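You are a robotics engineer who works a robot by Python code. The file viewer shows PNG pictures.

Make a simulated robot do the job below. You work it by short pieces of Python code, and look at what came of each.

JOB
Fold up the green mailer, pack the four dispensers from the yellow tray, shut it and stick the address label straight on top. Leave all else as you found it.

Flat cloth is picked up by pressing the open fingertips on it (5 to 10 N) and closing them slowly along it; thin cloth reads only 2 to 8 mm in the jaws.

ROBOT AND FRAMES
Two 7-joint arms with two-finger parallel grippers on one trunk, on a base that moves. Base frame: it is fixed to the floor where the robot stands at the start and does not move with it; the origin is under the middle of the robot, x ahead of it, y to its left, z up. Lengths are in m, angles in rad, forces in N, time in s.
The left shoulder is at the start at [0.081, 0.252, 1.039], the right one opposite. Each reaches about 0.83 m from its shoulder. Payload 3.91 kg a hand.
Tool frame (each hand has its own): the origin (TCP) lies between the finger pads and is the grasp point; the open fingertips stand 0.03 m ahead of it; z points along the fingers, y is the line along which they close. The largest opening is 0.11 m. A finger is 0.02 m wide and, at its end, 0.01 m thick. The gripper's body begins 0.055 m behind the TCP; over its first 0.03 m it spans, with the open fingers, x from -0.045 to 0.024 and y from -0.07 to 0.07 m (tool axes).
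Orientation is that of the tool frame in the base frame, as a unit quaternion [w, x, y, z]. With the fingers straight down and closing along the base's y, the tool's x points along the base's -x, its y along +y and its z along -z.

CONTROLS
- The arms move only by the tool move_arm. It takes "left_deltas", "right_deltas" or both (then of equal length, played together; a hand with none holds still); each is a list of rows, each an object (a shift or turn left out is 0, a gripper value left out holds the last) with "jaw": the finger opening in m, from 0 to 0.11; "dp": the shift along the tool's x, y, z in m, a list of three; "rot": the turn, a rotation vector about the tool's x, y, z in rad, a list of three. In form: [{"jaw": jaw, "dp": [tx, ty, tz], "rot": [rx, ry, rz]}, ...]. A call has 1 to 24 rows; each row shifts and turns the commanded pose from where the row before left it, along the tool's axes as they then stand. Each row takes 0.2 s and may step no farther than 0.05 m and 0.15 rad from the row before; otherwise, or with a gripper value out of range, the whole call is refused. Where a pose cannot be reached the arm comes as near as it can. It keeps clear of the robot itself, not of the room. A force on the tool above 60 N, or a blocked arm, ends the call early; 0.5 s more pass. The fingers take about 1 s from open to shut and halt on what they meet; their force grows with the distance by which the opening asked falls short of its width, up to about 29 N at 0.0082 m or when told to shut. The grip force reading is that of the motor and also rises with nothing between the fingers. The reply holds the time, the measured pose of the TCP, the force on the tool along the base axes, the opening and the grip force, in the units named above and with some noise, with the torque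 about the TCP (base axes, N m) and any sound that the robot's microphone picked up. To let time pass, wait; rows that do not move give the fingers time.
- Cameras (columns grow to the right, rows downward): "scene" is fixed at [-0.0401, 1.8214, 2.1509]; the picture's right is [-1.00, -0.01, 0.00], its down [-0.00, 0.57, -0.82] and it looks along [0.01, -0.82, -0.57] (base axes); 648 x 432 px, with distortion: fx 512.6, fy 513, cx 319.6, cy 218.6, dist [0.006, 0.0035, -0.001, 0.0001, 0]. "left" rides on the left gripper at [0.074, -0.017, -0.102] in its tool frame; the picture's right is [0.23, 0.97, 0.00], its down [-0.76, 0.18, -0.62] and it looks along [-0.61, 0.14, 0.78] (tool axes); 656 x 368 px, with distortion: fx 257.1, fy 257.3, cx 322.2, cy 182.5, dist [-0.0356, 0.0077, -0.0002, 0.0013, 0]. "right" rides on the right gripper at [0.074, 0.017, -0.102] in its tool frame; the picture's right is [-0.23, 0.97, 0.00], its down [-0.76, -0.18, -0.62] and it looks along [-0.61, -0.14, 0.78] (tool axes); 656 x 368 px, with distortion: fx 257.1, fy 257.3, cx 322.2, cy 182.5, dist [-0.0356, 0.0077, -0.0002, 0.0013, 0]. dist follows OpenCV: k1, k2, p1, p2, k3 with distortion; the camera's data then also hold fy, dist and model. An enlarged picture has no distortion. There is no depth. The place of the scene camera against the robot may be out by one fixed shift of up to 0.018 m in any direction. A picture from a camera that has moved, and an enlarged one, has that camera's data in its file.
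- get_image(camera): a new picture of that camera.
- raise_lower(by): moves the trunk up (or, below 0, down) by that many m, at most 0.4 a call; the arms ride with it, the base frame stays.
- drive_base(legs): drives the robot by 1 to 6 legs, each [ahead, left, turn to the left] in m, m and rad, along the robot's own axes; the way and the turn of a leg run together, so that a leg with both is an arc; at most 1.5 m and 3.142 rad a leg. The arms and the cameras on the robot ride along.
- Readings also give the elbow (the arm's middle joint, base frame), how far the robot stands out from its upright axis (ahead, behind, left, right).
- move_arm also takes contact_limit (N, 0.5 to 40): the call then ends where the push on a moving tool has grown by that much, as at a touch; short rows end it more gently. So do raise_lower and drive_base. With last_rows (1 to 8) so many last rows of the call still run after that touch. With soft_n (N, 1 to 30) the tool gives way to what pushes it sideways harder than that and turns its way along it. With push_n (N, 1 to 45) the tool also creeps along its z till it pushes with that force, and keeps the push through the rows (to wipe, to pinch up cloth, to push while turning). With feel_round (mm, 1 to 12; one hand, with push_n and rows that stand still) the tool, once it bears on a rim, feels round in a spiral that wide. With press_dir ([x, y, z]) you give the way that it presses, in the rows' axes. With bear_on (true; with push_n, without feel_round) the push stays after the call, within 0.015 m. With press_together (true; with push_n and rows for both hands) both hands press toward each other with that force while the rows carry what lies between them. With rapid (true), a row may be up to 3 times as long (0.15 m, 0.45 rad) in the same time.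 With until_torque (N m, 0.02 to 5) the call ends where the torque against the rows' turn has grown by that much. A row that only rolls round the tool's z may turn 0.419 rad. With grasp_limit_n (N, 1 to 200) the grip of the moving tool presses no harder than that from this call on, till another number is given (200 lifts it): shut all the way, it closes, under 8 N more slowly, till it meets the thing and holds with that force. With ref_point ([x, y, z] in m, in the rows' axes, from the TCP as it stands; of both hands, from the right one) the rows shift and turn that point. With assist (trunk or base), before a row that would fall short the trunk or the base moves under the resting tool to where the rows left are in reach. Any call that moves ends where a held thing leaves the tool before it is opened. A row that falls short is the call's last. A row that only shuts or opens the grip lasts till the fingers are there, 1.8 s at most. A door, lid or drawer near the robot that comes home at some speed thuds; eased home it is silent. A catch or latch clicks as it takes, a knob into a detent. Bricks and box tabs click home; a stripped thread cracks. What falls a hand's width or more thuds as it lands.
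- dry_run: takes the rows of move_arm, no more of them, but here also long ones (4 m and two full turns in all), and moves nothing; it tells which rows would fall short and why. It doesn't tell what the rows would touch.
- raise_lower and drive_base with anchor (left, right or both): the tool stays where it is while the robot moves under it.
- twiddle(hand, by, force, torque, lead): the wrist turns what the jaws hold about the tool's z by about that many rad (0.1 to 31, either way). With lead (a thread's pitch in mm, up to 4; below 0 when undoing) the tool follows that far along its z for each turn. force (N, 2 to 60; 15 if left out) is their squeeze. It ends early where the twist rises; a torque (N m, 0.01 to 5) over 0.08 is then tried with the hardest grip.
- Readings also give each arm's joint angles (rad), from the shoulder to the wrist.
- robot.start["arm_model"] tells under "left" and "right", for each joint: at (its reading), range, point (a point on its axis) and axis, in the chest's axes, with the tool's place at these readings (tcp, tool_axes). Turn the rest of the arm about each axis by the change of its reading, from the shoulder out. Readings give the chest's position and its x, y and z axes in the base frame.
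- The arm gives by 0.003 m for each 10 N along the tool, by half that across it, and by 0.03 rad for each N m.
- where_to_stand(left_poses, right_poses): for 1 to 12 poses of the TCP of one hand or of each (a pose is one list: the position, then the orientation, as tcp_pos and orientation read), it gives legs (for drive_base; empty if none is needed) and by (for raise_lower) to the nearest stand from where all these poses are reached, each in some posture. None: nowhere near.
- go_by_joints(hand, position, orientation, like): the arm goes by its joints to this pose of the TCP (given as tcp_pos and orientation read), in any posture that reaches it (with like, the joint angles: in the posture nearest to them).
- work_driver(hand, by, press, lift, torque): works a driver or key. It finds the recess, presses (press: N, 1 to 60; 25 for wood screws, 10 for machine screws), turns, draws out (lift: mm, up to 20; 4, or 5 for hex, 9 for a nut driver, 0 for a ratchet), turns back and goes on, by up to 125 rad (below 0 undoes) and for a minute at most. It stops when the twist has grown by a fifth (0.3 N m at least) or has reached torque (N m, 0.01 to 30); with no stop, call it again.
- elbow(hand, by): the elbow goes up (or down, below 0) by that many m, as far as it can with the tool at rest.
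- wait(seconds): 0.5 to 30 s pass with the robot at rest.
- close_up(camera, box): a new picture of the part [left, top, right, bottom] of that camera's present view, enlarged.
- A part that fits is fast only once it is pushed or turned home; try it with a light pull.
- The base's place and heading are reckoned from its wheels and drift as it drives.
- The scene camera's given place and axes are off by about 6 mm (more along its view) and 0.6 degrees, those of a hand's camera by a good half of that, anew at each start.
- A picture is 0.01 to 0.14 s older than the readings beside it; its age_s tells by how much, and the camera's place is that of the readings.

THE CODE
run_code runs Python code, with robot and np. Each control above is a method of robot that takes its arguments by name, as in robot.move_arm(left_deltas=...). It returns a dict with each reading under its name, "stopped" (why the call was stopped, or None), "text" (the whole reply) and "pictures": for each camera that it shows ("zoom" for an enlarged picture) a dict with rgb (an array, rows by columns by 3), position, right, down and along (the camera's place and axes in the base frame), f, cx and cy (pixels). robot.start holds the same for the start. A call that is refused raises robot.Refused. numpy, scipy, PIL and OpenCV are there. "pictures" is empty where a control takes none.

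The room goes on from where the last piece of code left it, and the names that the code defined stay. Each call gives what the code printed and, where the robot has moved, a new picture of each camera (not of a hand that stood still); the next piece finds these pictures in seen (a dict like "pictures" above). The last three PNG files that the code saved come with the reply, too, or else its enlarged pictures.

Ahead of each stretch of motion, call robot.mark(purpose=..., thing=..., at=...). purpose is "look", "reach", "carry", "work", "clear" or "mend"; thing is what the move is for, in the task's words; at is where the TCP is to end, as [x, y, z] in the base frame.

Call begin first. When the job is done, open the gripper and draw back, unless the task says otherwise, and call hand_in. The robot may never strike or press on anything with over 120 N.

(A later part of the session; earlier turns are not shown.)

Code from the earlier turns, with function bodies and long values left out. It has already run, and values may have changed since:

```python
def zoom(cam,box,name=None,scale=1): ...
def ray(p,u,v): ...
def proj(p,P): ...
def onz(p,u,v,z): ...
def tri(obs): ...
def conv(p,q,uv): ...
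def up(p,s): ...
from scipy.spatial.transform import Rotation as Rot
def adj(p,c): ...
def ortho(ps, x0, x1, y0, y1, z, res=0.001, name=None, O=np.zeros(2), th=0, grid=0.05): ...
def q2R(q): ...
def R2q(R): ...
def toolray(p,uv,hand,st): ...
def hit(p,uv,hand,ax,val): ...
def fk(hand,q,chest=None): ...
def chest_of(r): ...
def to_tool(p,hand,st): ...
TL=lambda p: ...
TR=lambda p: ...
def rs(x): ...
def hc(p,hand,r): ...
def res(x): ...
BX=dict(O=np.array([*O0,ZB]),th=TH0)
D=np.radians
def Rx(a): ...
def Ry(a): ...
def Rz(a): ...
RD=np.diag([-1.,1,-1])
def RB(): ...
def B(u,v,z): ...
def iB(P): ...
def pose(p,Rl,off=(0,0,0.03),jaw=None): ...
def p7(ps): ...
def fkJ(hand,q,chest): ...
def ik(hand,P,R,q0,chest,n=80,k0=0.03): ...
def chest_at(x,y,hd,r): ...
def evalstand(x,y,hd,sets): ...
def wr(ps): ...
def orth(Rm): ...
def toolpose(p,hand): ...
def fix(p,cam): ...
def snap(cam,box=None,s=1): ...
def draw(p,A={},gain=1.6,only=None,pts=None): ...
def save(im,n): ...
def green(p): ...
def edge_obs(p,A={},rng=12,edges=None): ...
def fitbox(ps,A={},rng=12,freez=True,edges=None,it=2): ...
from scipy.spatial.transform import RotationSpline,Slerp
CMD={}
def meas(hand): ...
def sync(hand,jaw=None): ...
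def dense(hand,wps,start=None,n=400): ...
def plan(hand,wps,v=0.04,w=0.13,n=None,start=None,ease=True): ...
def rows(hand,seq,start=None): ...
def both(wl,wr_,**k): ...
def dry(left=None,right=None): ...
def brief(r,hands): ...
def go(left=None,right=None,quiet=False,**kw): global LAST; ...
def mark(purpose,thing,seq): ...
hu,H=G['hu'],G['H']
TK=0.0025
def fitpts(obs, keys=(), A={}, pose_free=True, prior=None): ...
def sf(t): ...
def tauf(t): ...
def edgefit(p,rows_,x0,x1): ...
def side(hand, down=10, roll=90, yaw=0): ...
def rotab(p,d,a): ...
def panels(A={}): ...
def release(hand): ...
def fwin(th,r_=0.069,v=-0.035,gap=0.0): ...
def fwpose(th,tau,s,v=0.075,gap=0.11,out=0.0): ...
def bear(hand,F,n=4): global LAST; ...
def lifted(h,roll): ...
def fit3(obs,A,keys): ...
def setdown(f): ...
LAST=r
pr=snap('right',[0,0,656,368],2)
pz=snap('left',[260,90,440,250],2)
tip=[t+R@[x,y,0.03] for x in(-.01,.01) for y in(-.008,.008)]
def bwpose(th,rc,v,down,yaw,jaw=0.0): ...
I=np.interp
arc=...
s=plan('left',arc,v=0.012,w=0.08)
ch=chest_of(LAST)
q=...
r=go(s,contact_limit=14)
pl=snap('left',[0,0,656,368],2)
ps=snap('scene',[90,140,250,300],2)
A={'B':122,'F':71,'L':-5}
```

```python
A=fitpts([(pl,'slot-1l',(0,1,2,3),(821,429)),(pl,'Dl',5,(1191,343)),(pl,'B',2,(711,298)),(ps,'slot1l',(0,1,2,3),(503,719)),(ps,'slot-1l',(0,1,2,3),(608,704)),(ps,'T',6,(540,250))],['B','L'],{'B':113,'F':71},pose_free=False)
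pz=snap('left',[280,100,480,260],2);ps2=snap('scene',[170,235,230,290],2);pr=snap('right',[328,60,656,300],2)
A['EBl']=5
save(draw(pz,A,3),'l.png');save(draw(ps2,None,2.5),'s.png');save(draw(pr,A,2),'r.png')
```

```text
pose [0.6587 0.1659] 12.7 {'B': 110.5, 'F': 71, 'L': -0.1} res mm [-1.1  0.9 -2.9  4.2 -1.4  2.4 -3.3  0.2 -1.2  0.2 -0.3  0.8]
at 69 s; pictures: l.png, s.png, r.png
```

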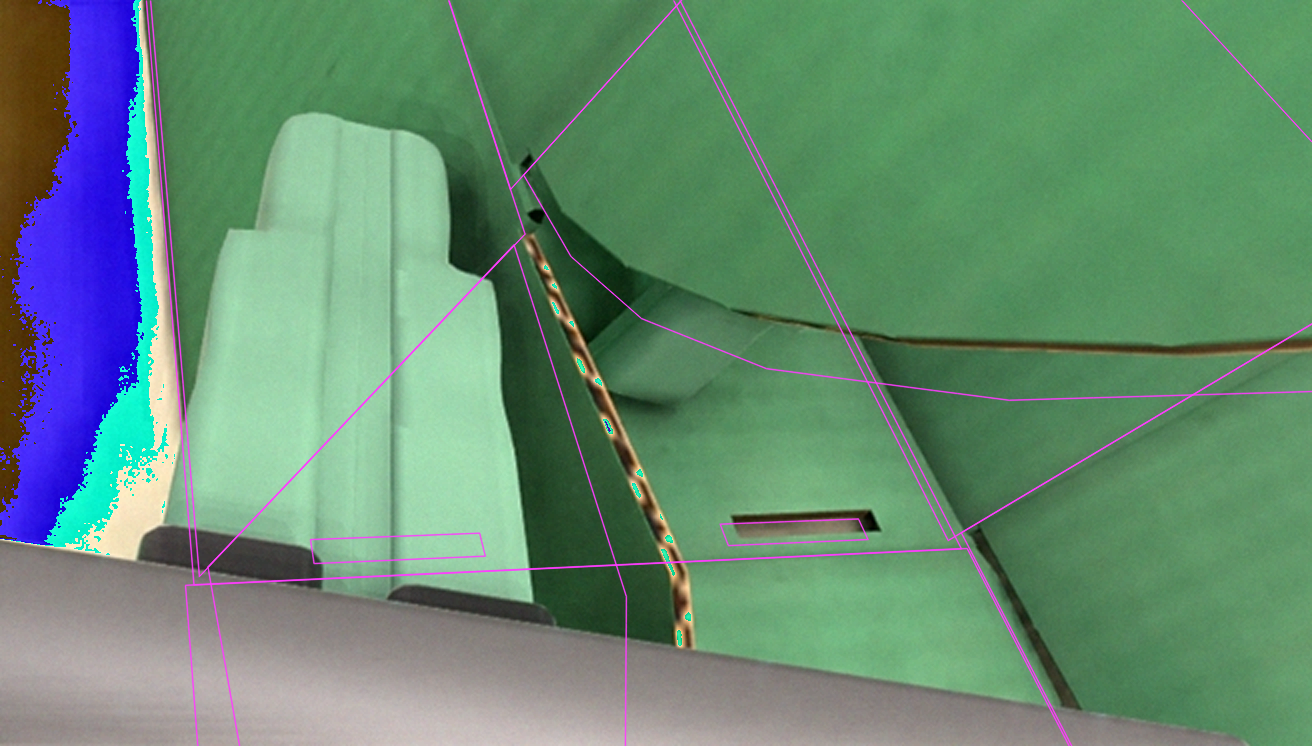

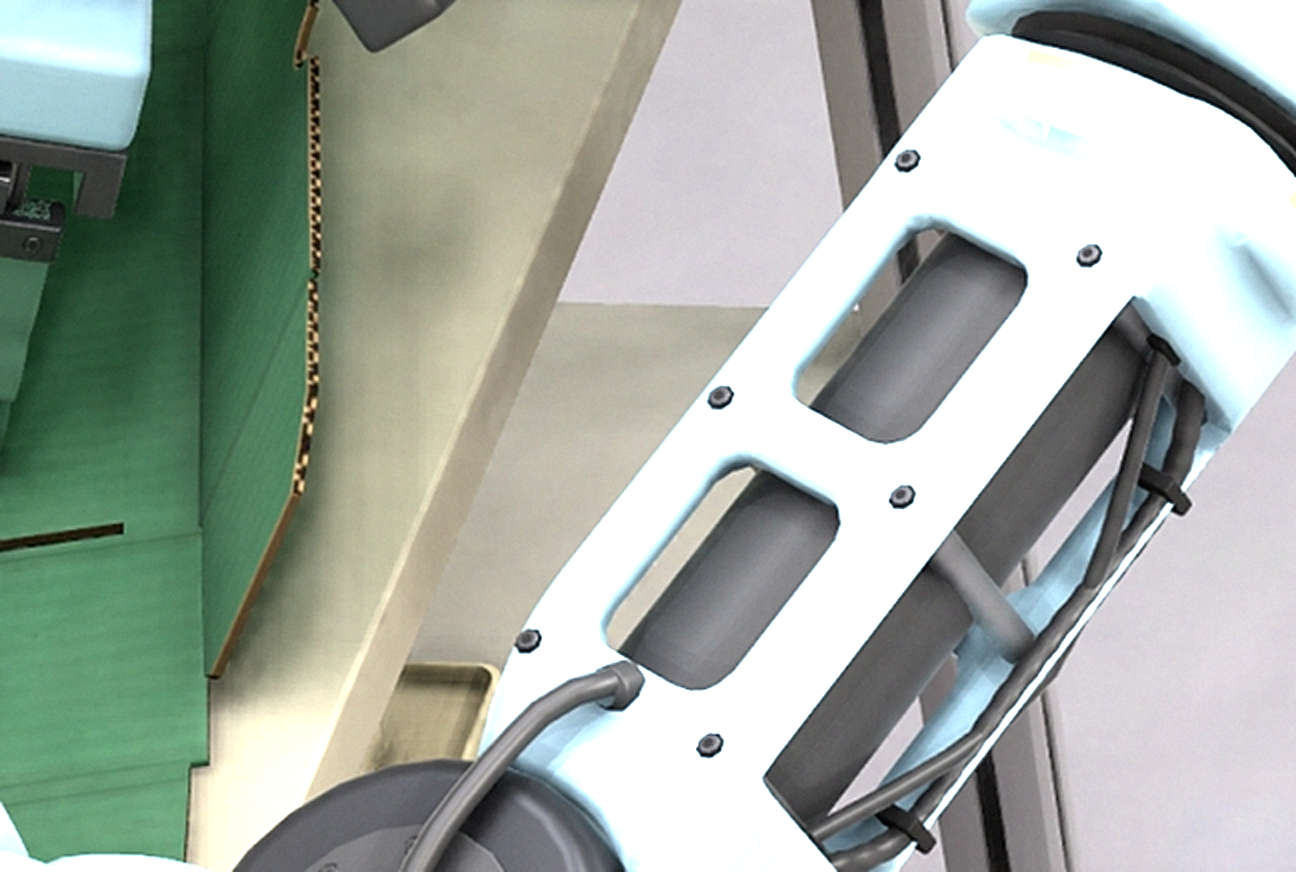

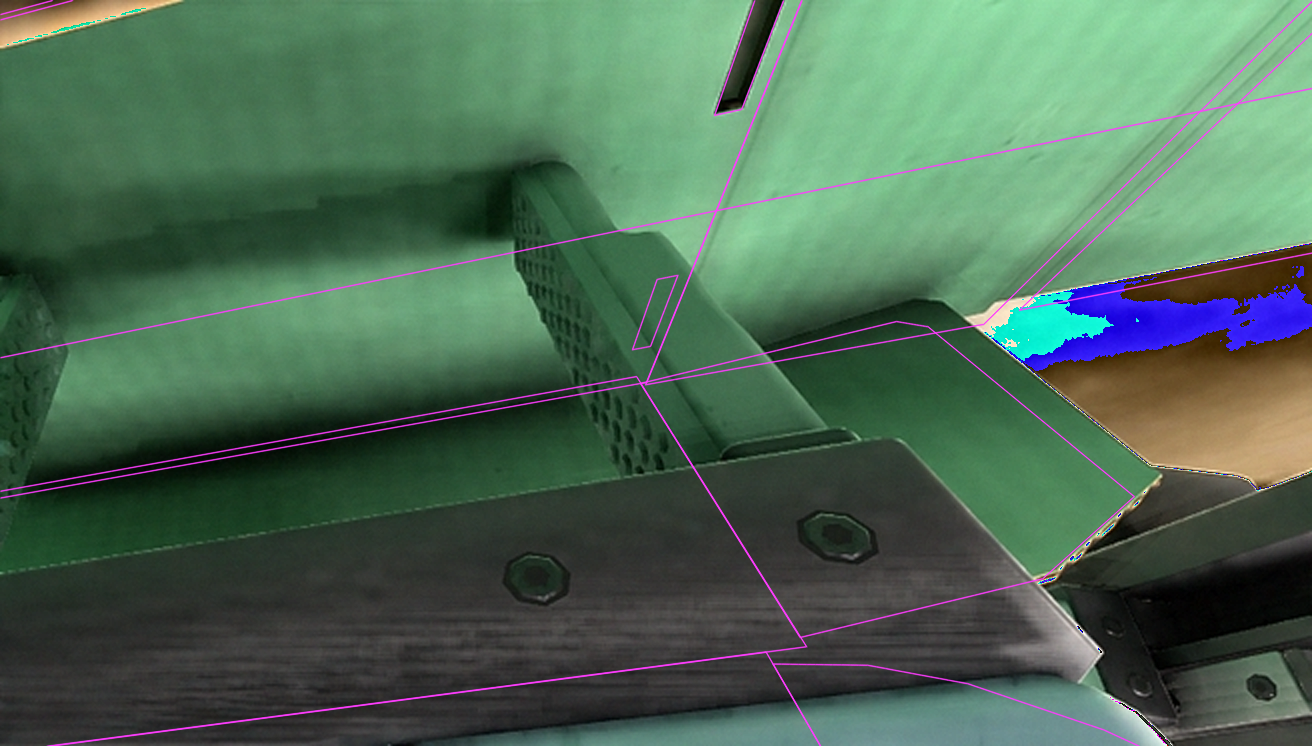

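```python
_draw0=draw
def draw(p,A={},gain=1.6,only=None,pts=None):return _draw0(p,A,float(gain),only,pts)
sync('left',0.0)
def nearpad(u,v,z,gap,down,yaw):return pose((u,v,z),side('left',down,90,-yaw),(0,gap/2,0.03),gap)
wp=[nearpad(0.084,0.099,0.061,0.02,12,11),nearpad(0.092,0.132,0.058,0.055,12,7),nearpad(0.078,0.148,0.056,0.08,11,4),nearpad(0.057,0.137,0.055,0.08,11,2),nearpad(0.048,0.112,0.055,0.08,11,0),nearpad(0.05,0.088,0.055,0.07,11,0),nearpad(0.054,0.076,0.055,0.042,11,0)]
s=plan('left',wp,v=0.014,w=0.08);print(len(s));dry(s)
mark('work','green mailer ear',s);r=go(s)
pl=snap('left',[100,0,560,260],2);ps=snap('scene',[110,215,210,300],2);pr=snap('right',[328,60,656,300],2)
A={'B':70,'F':71,'EBl':130}
save(draw(pl,A),'l.png');save(draw(ps,A),'s.png');save(draw(pr,A),'r.png')
```

```text
15
DRY every row is in reach
left tcp(box) [0.07   0.1056 0.0586] F(box) [0.2 1.8 0.2] T [-0.03, 0.01, -0.02] gap 0.0418 grip 0.8 q [1.166, 0.953, -0.883, 1.611, 2.48, -0.873, 1.669] elb [0.3886, 0.5952, 0.9869]
t 72.3 stopped: None ["left joints allow a turn about the tool's z of: [4.887, -1.571]"] chest [0.2163, 0.0821, 1.1456]
left meas-cmd (box mm) [-3.7  0.6 -1.2] rot deg [-0.22  0.58 -1.24]
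at 72 s; pictures: scene, left, l.png, s.png, r.png
```

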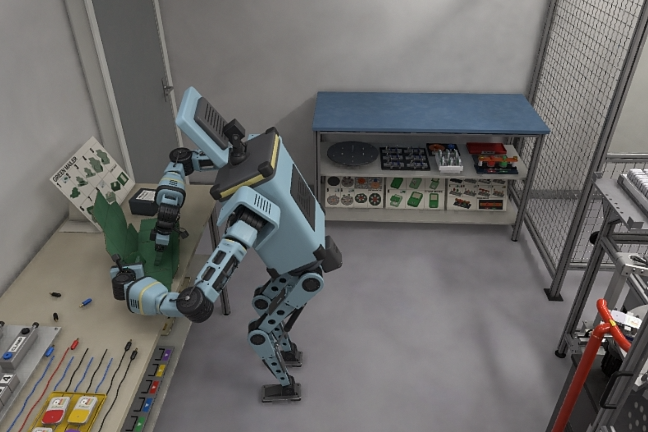

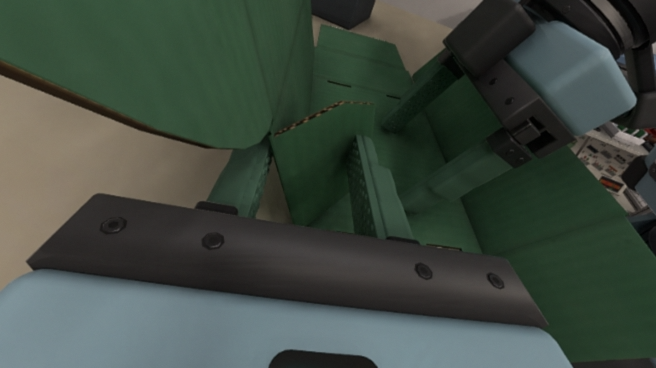

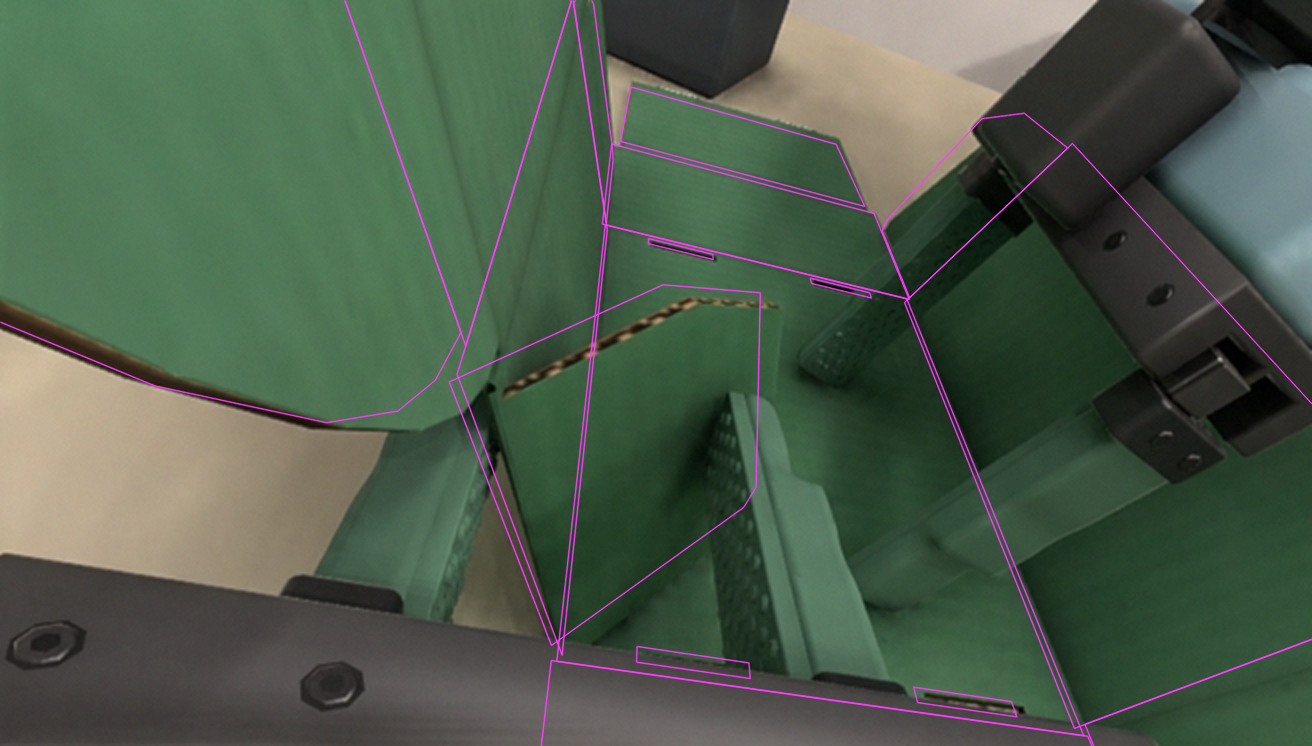

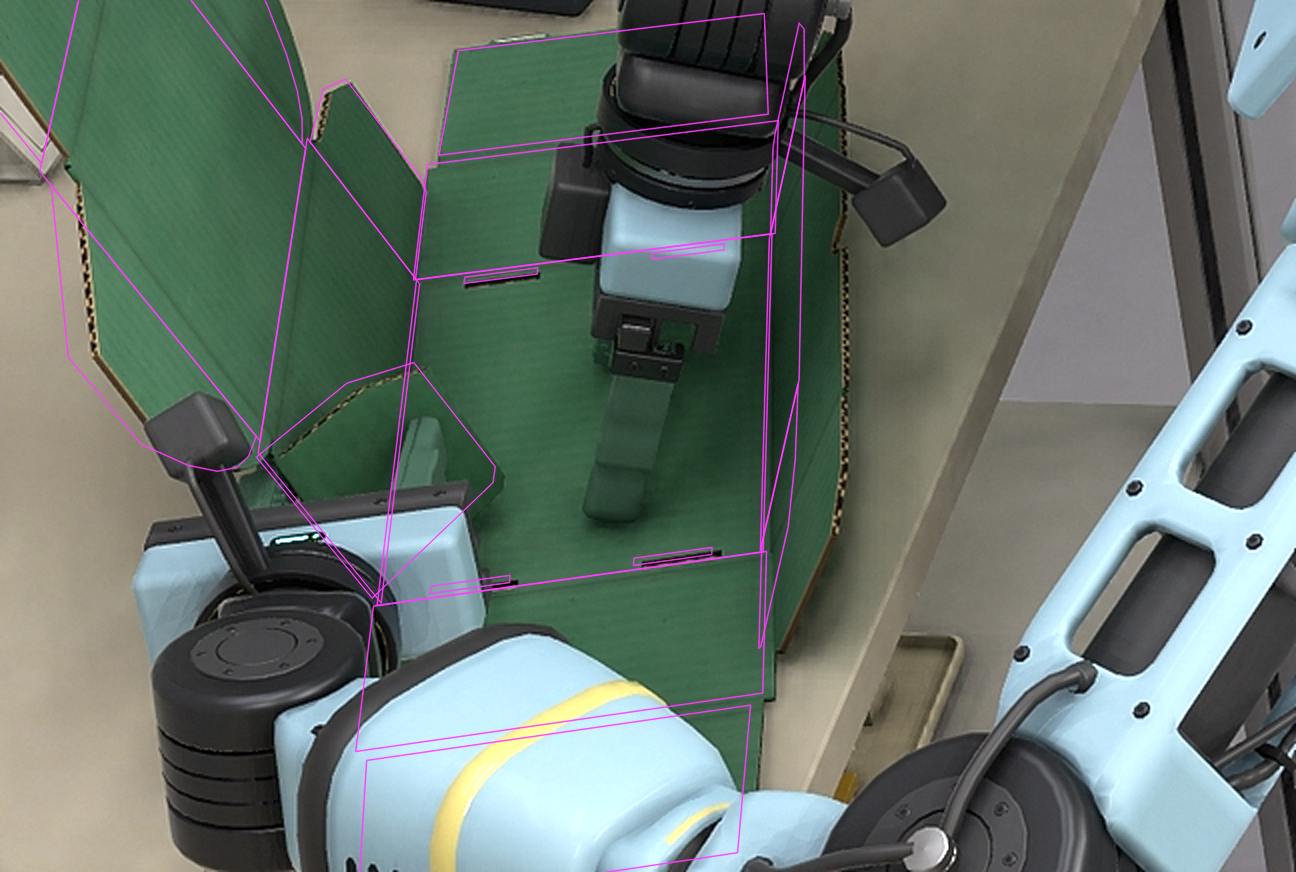

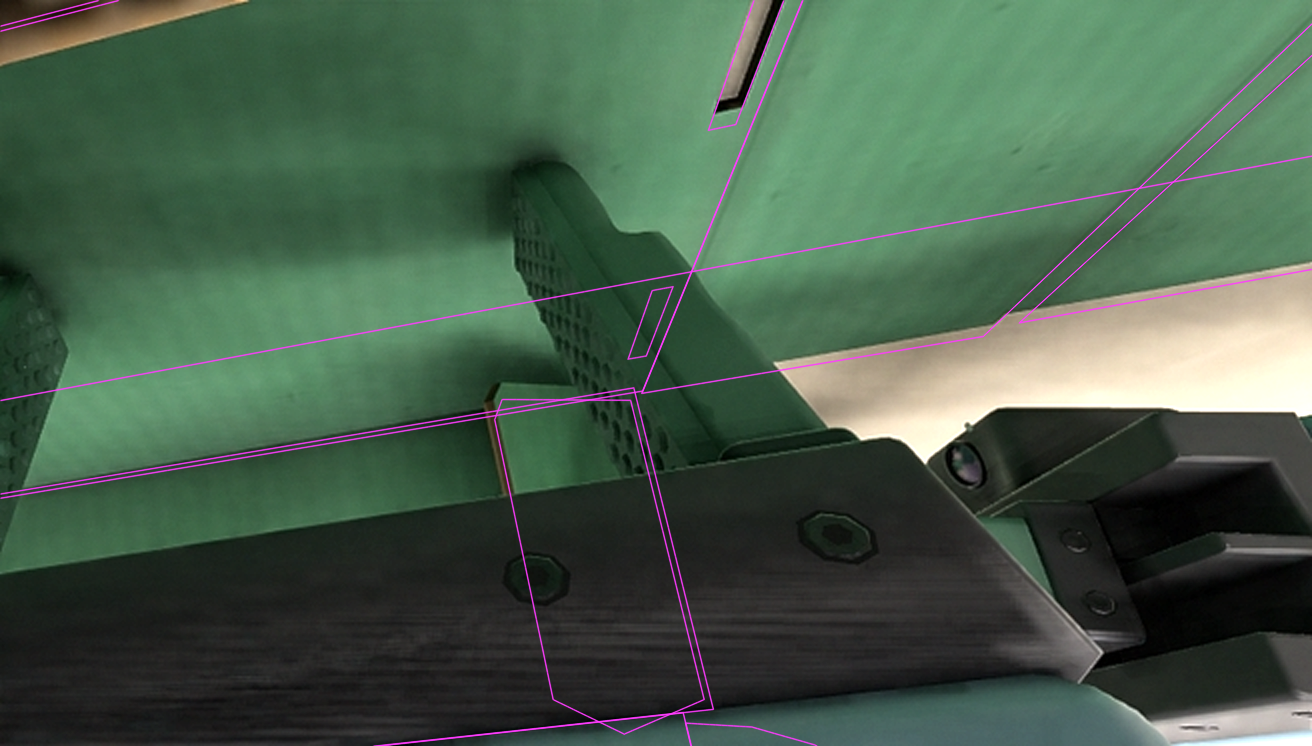

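```python
sync('left');c=CMD['left'];print(iB(c[0]))
s=[pose((0.0695,0.076,0.0545),side('left',11,90),jaw=0.0)]
print(rows('left',s))
mark('work','green mailer ear',s);r=go(s+s+s+s,grasp_limit_n=10)
pl=snap('left',[220,60,440,220],2);ps=snap('scene',[110,215,210,300],2)
A={'B':90,'F':71,'EBl':175}
save(draw(pl,A),'l.png');save(draw(ps,A),'s.png')
```

```text
[0.0713 0.1061 0.0596]
[{'jaw': 0.0, 'dp': [0.0007698203552778291, 0.0017474584875683114, 0.0005496648843744667], 'rot': [0.02321909240318805, -0.003892180180799283, 0.005715225054084808]}]
left tcp(box) [0.068  0.1047 0.0595] F(box) [ 0.5 -0.9  0.7] T [-0.01, 0.04, -0.03] gap 0.022 grip 1.8 q [1.159, 0.967, -0.883, 1.641, 2.468, -0.834, 1.681] elb [0.3844, 0.5954, 0.9891]
t 74.1 stopped: None ["left joints allow a turn about the tool's z of: [4.887, -1.571]"] chest [0.2163, 0.0819, 1.1456]
left meas-cmd (box mm) [-0.  -0.6  0. ] rot deg [0.14 0.15 0.12]
at 74 s; pictures: scene, left, l.png, s.png
```

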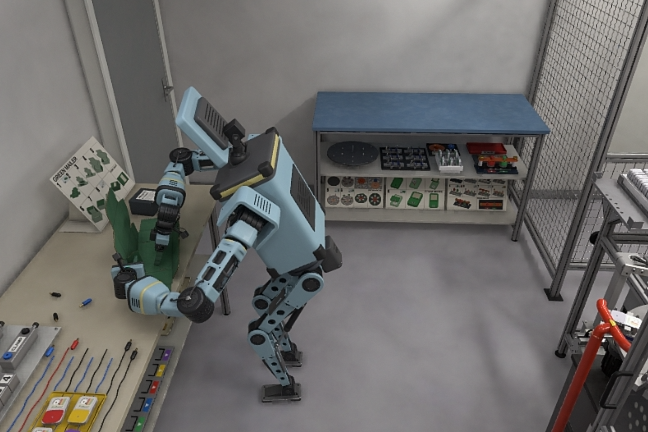

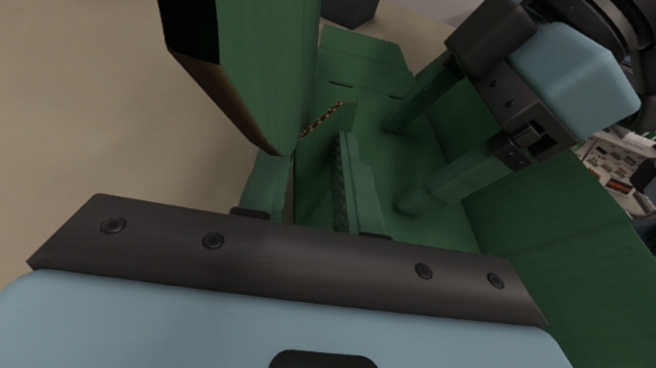

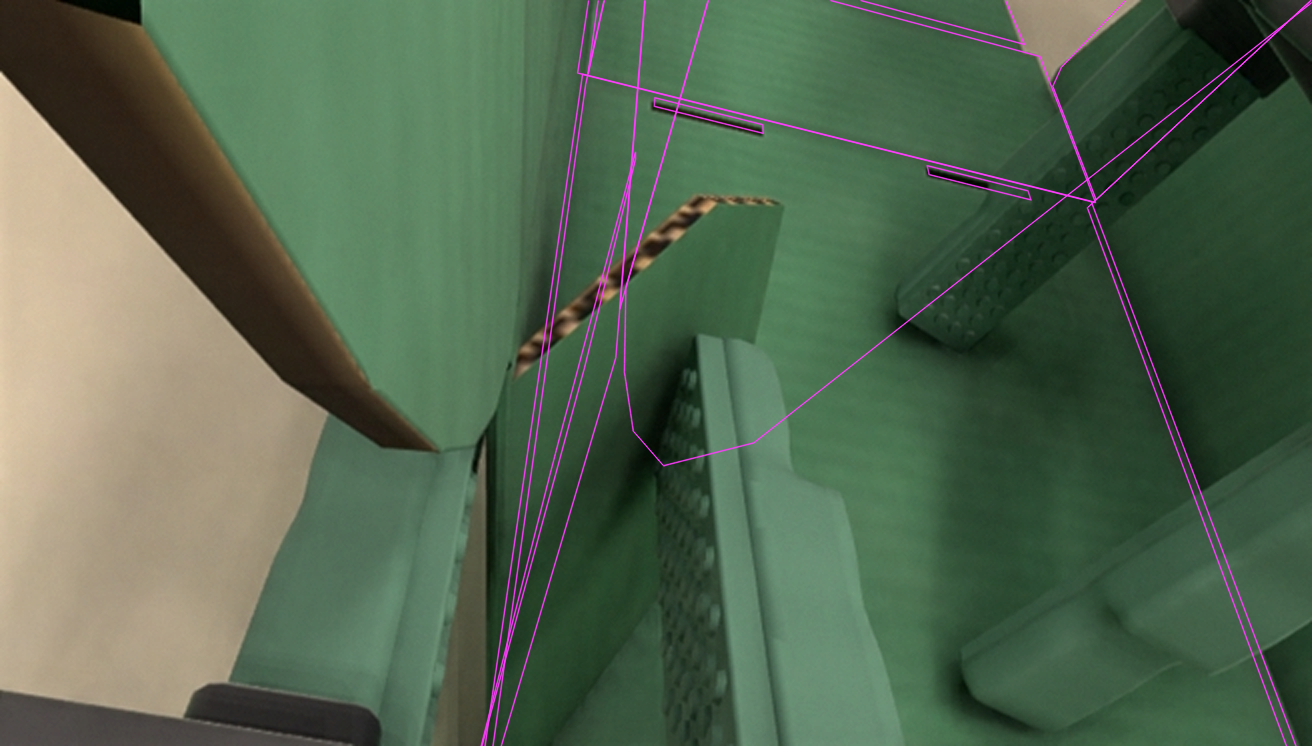

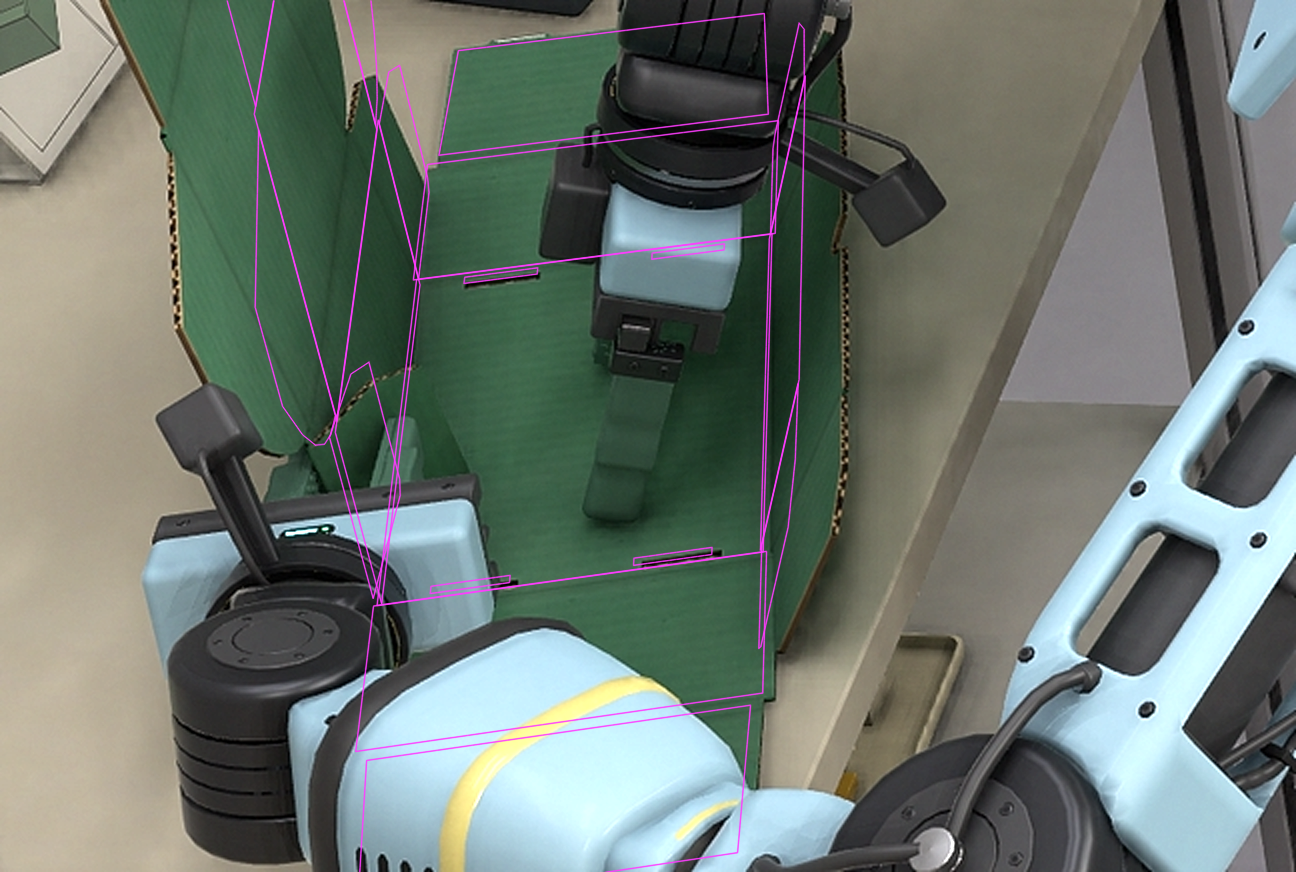

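```python
r=go(s*5,grasp_limit_n=10)
pl=snap('left',[220,60,440,220],2);save(draw(pl,None),'l.png')
```

```text
left tcp(box) [0.0683 0.1047 0.0598] F(box) [-3.3  1.7  3.7] T [-0.12, 0.28, -0.24] gap 0.0067 grip 13.7 q [1.164, 0.958, -0.883, 1.625, 2.47, -0.853, 1.681] elb [0.387, 0.5907, 0.9871]
t 76.0 stopped: None ["left joints allow a turn about the tool's z of: [4.887, -1.571]"] chest [0.2158, 0.081, 1.1449]
left meas-cmd (box mm) [ 1.  -0.8 -0.2] rot deg [-0.    0.37 -0.4 ]
at 76 s; pictures: scene, left, l.png
```

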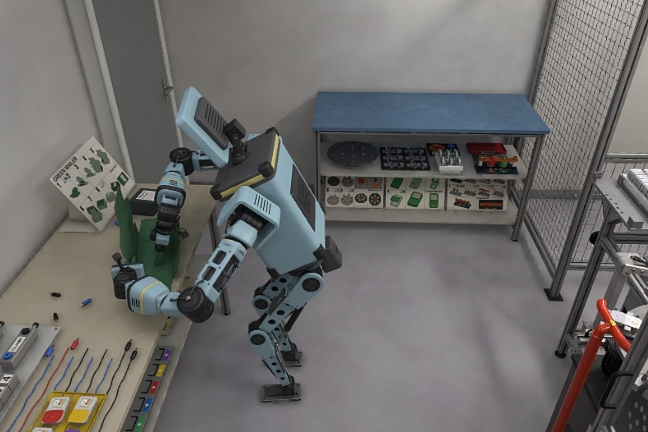

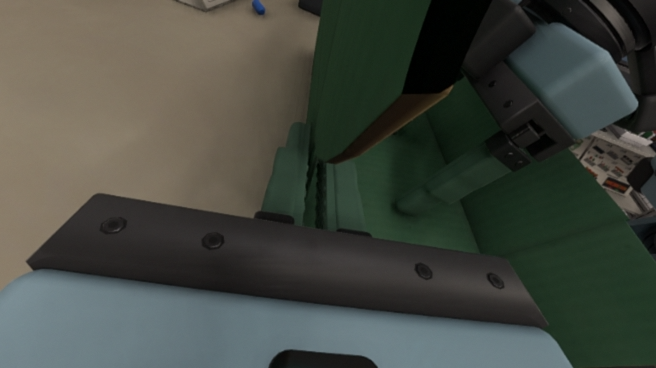

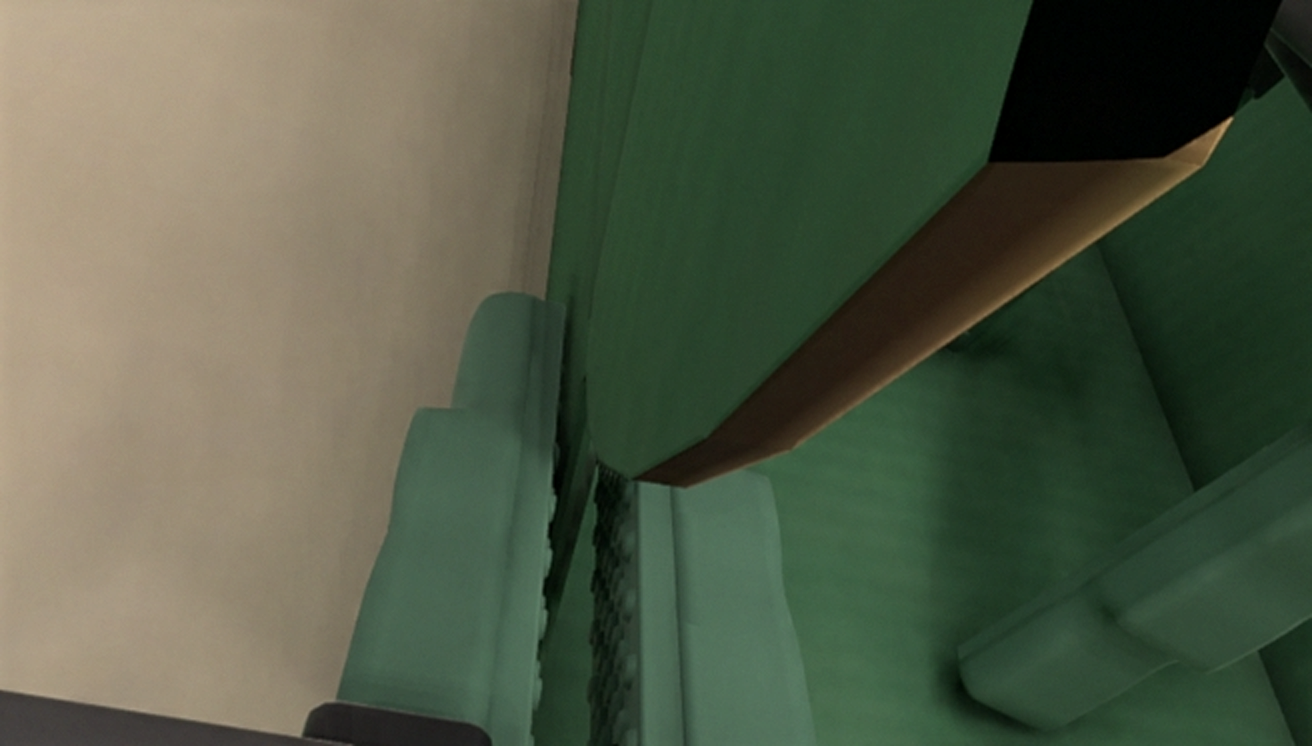

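```python
BX['O'][:2]=B(-0.001,0,0)[:2]
LAST=dict(LAST);LAST['right_wrist_force']=[0,0,37];release('right')
B0=dict(O=BX['O'].copy(),th=BX['th']);B1=dict(O=np.array([0.612,0.29,BX['O'][2]]),th=D(-15))
def loc(ps):return (iB(ps[0]),RB().T@ps[1],ps[2])
Lr=loc(CMD['left']);Rr0=loc(CMD['right']);Rr1=loc(pose((0.0,-0.04,0.005),RD,jaw=0.09));print(Rr0[0])
def at_frame(f):
    O=B0['O']+f*(B1['O']-B0['O']);R=Rz(np.degrees(B0['th']+f*(B1['th']-B0['th'])));return O,R
sl=[];sr=[];slp=Slerp([0,1],Rot.from_matrix([Rr0[1],Rr1[1]]))
fs=[0,0,0.03,0.10,0.21,0.35,0.5,0.65,0.79,0.9,0.97,1.0]
for i,f in enumerate(fs):
    O,R=at_frame(f);up_=0.001*min(1,4*f,4*(1-f))
    sl.append((O+R@Lr[0]+[0,0,up_+0.0005],R@Lr[1],0.0))
    p=Rr0[0]+f*(Rr1[0]-Rr0[0]);p[2]=Rr0[0][2]+[0.014,0.028][i] if i<2 else 0.043-0.007*f
    sr.append((O+R@p,R@slp(f).as_matrix(),0.09))
dry(sl,sr)
q=LAST['left_joint angles'];ch=chest_of(LAST)
for ps in sl[::3]+[sl[-1]]:
    q,e,pts_,m=ik('left',ps[0],ps[1],q,ch,n=20,k0=0);print(q.round(2),pts_[3].round(2),pts_[5].round(3))
```

```text
[-0.0242  0.0212  0.0126]
DRY every row is in reach
[ 1.16  0.96 -0.88  1.63  2.47 -0.84  1.68] [0.38 0.59 0.99] [0.662 0.466 0.96 ]
[ 1.18  0.95 -0.87  1.58  2.49 -0.93  1.65] [0.39 0.59 0.99] [0.672 0.478 0.96 ]
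[ 1.27  0.89 -0.88  1.33  2.51 -1.3   1.56] [0.41 0.58 0.99] [0.711 0.518 0.961]
[ 1.38  0.81 -0.91  1.05  2.49 -1.65  1.47] [0.44 0.56 1.  ] [0.747 0.548 0.96 ]
[ 1.41  0.78 -0.93  0.98  2.48 -1.73  1.44] [0.45 0.55 1.  ] [0.756 0.554 0.96 ]
at 76 s; pictures: scene
```

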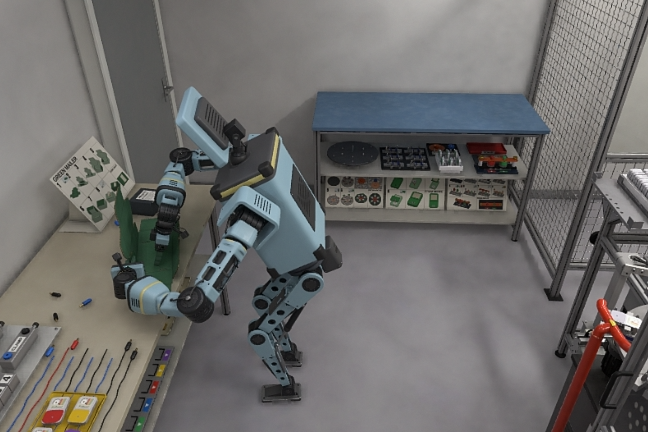

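```python
mark('carry','green mailer',sl);r=go(sl,sr);BX.update(B1)
ps=snap('scene',[70,190,220,330],2);pr=snap('right',[0,0,656,368],2)
A={'B':92,'F':71,'EBl':171}
save(draw(ps,A),'s.png');save(draw(pr,A),'r.png');print(iB(meas('right')[0]))
```

```text
left tcp(box) [0.0945 0.1905 0.0603] F(box) [-0.3 -0.6  4.9] T [-0.13, 0.16, 0.09] gap 0.0066 grip 12.9 q [1.401, 0.777, -0.904, 0.979, 2.47, -1.737, 1.443] elb [0.4513, 0.5471, 0.9995]
right tcp(box) [-0.033   0.0961  0.0381] F(box) [ 1.  -0.4 -0.6] T [0.0, 0.02, 0.02] gap 0.0898 grip 0.0 q [1.958, -0.286, -1.627, 1.175, -1.613, 1.52, -1.407] elb [0.5454, -0.0475, 1.1091]
t 79.0 stopped: None ["left joints allow a turn about the tool's z of: [4.538, -1.745]", "right joints allow a turn about the tool's z of: [4.363, -1.571]"] chest [0.2186, 0.0803, 1.1454]
left meas-cmd (box mm) [ 2.5 -2.  -1.7] rot deg [-0.26  0.26 -0.06]
right meas-cmd (box mm) [ 3.8 -0.8  2.2] rot deg [-0.15  0.96 -0.3 ]
[ 0.0038 -0.039   0.0382]
at 79 s; pictures: scene, right, left, s.png, r.png
```

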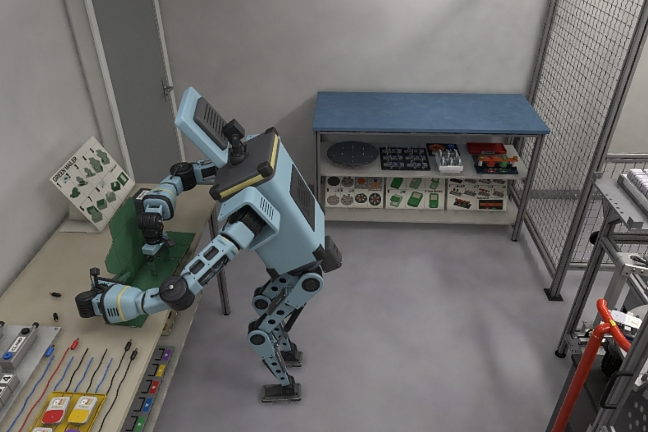

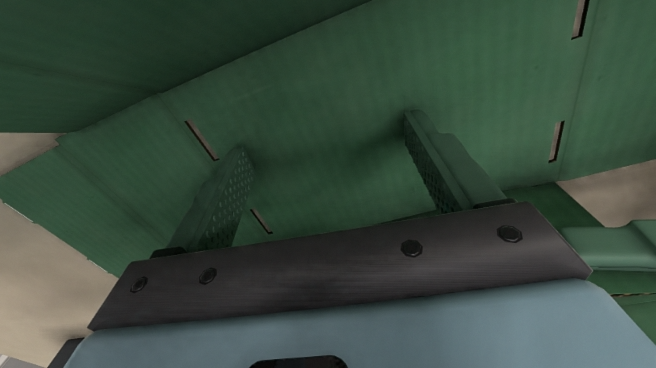

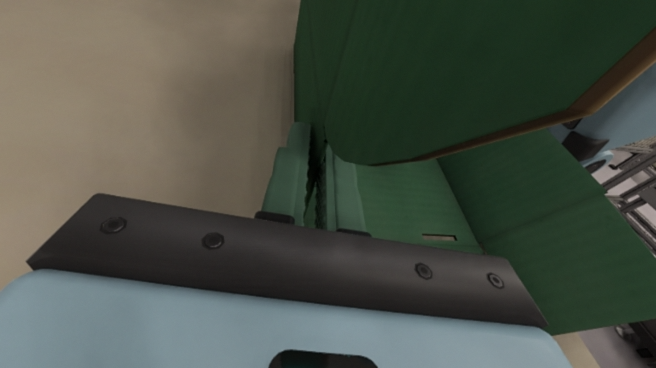

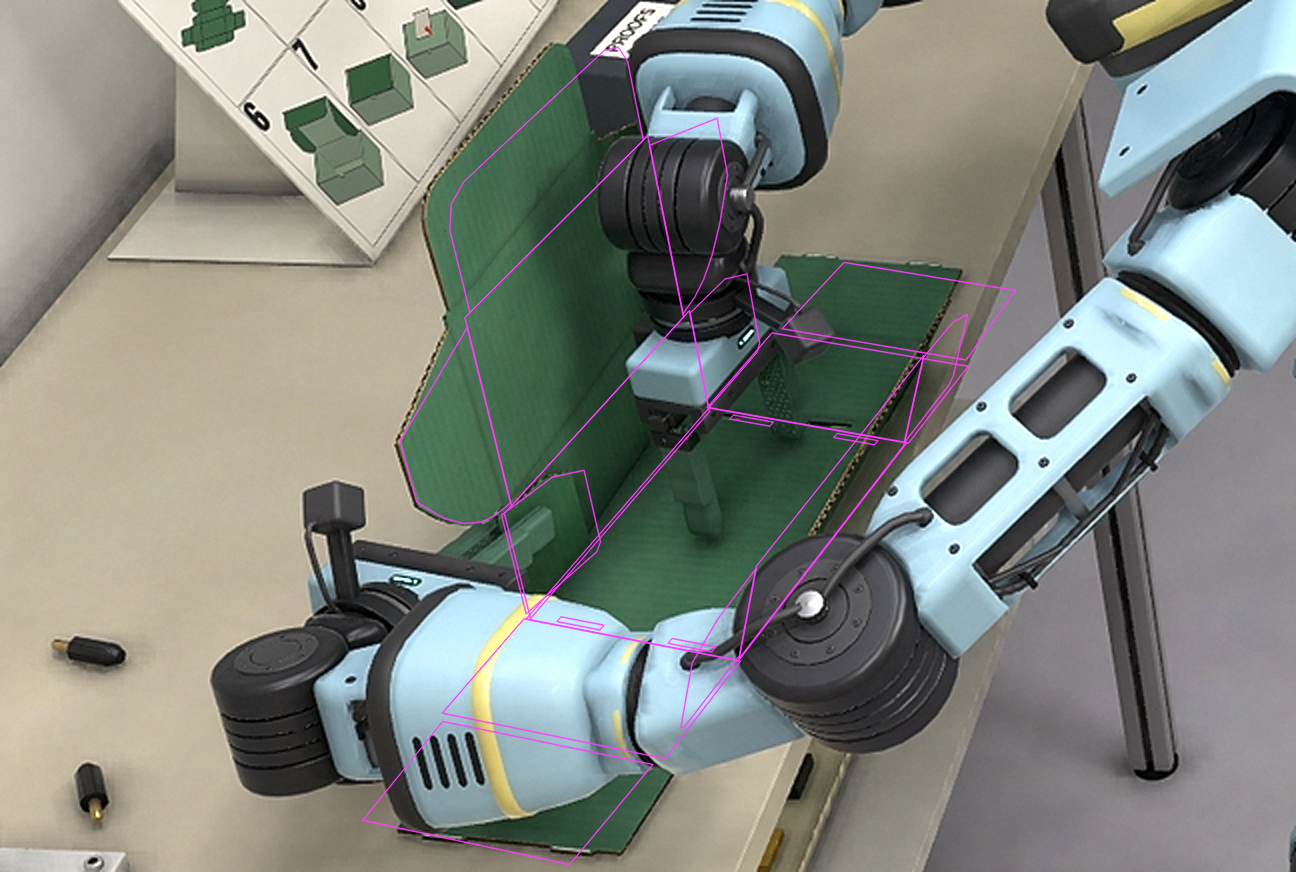

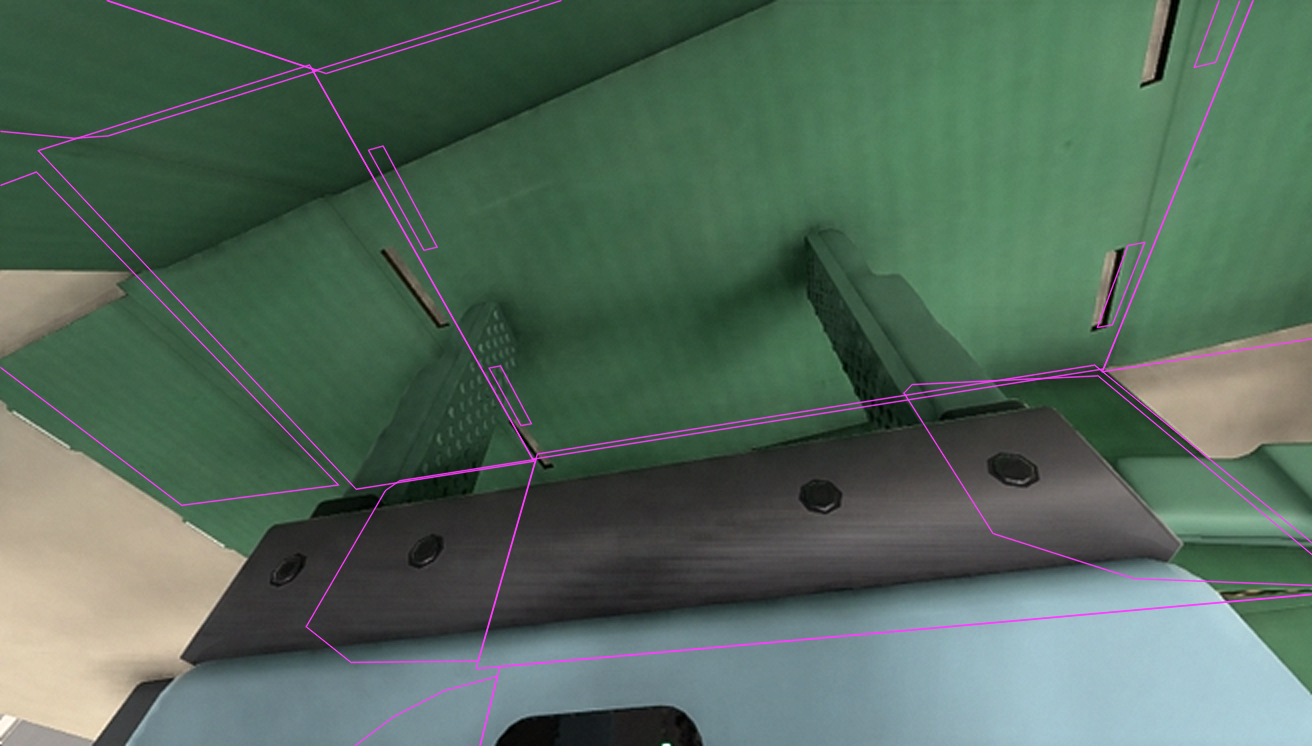

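```python
A=fitpts([(pr,'slot-1r',(0,1,2,3),(416,288)),(pr,'slot1l',(0,1,2,3),(1109,290)),(pr,'Sr',3,(118,285)),(pr,'base',2,(1107,369))],[],A)
b=dict(BX)
fitpts([(ps,'Ir',3,(963,268)),(ps,'Ir',2,(781,254)),(ps,'slot-1r',(0,1,2,3),(829,425)),(ps,'Il',3,(622,851)),(ps,'Il',2,(398,828))],[],A)
save(draw(ps,A),'s.png');BX.update(b)
for h in('left','right'):
    t,R=meas(h);print(h,iB(t+0.03*R[:,2]))
```

```text
pose [0.6233 0.2798] -7.83 {'B': 92, 'F': 71, 'EBl': 171} res mm [ 0.8  0.6 -0.5  0.2 -0.1 -0.4  0.  -0.8]
pose [0.6216 0.281 ] -7.89 {'B': 92, 'F': 71, 'EBl': 171} res mm [-1.   1.4  0.8  1.1 -0.1 -1.3 -0.3 -0.3  0.6 -0.5]
left [0.0698 0.0741 0.0535]
right [-0.0142 -0.0308  0.0082]
at 79 s; pictures: s.png
```

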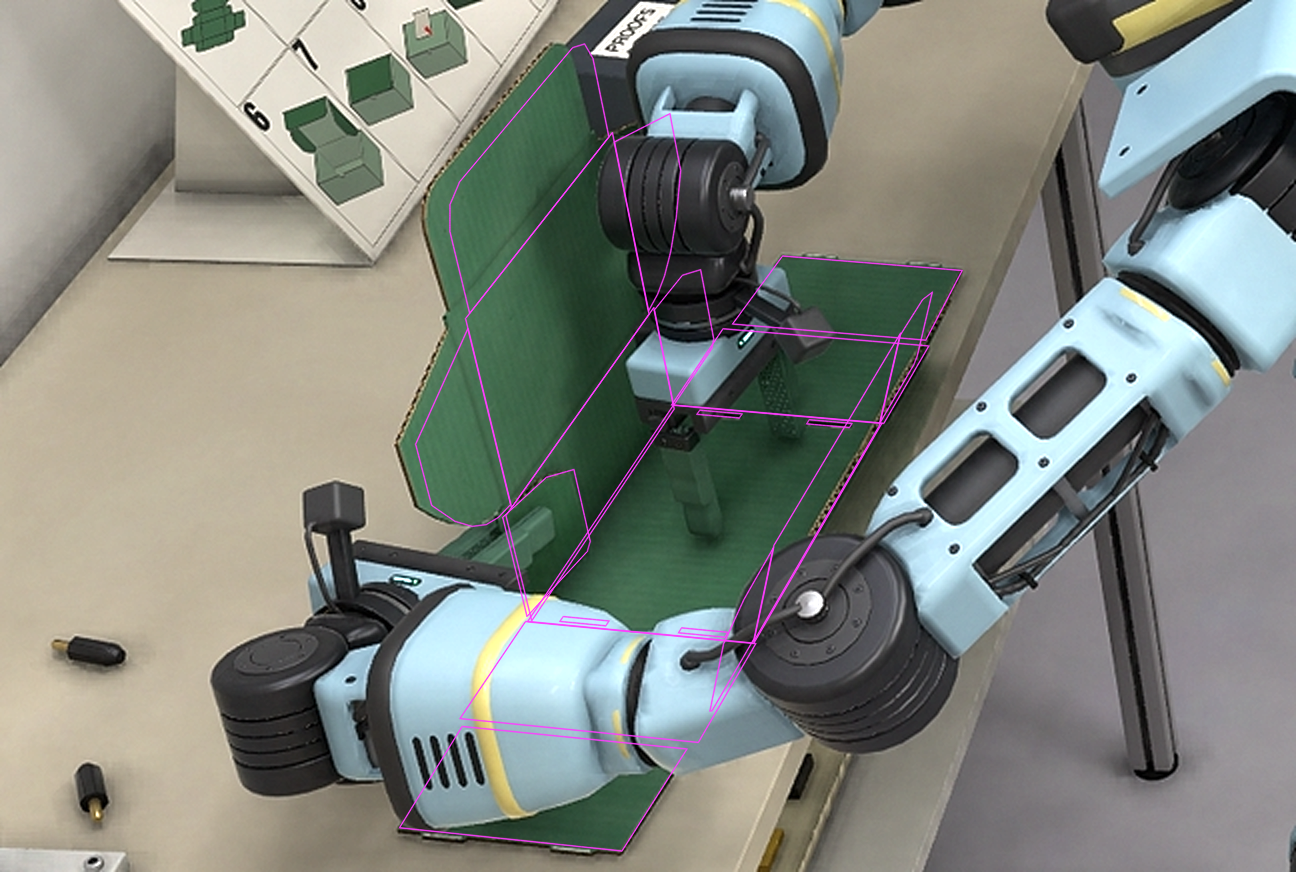

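```python
BX['O'][:2]=[0.6227,0.2803];BX['th']=D(-7.85)
sync('right')
s=plan('right',[pose((-0.04,-0.037,0.007),RD),pose((-0.057,-0.04,0.003),RD)],v=0.018,w=0.06)
mark('reach','green mailer bottom',s);go(right=s);bear('right',20,n=5)
sync('left',0.0);c=CMD['left']
def farpad(u,v,z,gap,down,yaw):return pose((u,v,z),side('left',down,90,yaw),(0,-gap/2,0.03),gap)
s=[(c[0],c[1],0.025),(c[0]+RB()@[0.002,0.003,0],c[1],0.05)]
wp=[pose((0.075,0.11,0.057),side('left',12,90,-5),jaw=0.075),pose((0.06,0.175,0.06),side('left',13,90,-2),jaw=0.08),pose((-0.02,0.205,0.06),side('left',13,90,0)),farpad(-0.105,0.195,0.057,0.08,12,0),farpad(-0.113,0.16,0.055,0.08,11,0)]
s+=plan('left',wp,start=s[-1],v=0.035);print(len(s));dry(s)
mark('reach','green mailer ear',s);go(s,grasp_limit_n=200)
ps=snap('scene',[70,190,220,330],2);pl=snap('left',[0,0,656,368],2)
A={'B':57,'F':71,'EBl':87}
save(draw(ps,A),'s.png');save(draw(pl,A),'l.png')
```

```text
right tcp(box) [-0.058  -0.0405  0.0316] F(box) [ 0.8 -0.2  0.2] T [-0.01, 0.0, 0.02] gap 0.0898 grip 0.1 q [1.953, -0.251, -1.646, 1.377, -1.637, 1.503, -1.363] elb [0.5487, -0.0602, 1.1093]
t 80.4 stopped: None ["right joints allow a turn about the tool's z of: [4.363, -1.571]"] chest [0.2186, 0.0803, 1.1454]
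right meas-cmd (box mm) [-0.7 -0.9 -1.1] rot deg [ 0.04  0.24 -0.45]
right tcp(box) [-0.0579 -0.0403  0.0298] F(box) [-0.9 -3.6 20.6] T [-0.1, 0.01, 0.0] gap 0.09 grip 0.1 q [1.948, -0.253, -1.648, 1.372, -1.641, 1.499, -1.365] elb [0.5492, -0.0604, 1.1077]
t 81.6 stopped: None ["right joints allow a turn about the tool's z of: [4.363, -1.571]"] chest [0.2177, 0.0798, 1.145]
14
DRY every row is in reach
left tcp(box) [-0.1508  0.1955  0.0606] F(box) [-2.9 14.7  6.4] T [-0.14, -0.27, 0.58] gap 0.0791 grip 0.1 q [-0.14, 1.473, 0.161, 1.637, 2.822, -1.543, 1.121] elb [0.2445, 0.6655, 1.0947]
t 87.0 stopped: None ["left joints allow a turn about the tool's z of: [4.712, -1.92]"] chest [0.2176, 0.0822, 1.1434]
left meas-cmd (box mm) [ 5.5  6.4 -0.7] rot deg [-0.07 -0.25  1.15]
at 87 s; pictures: scene, right, left, s.png, l.png
```

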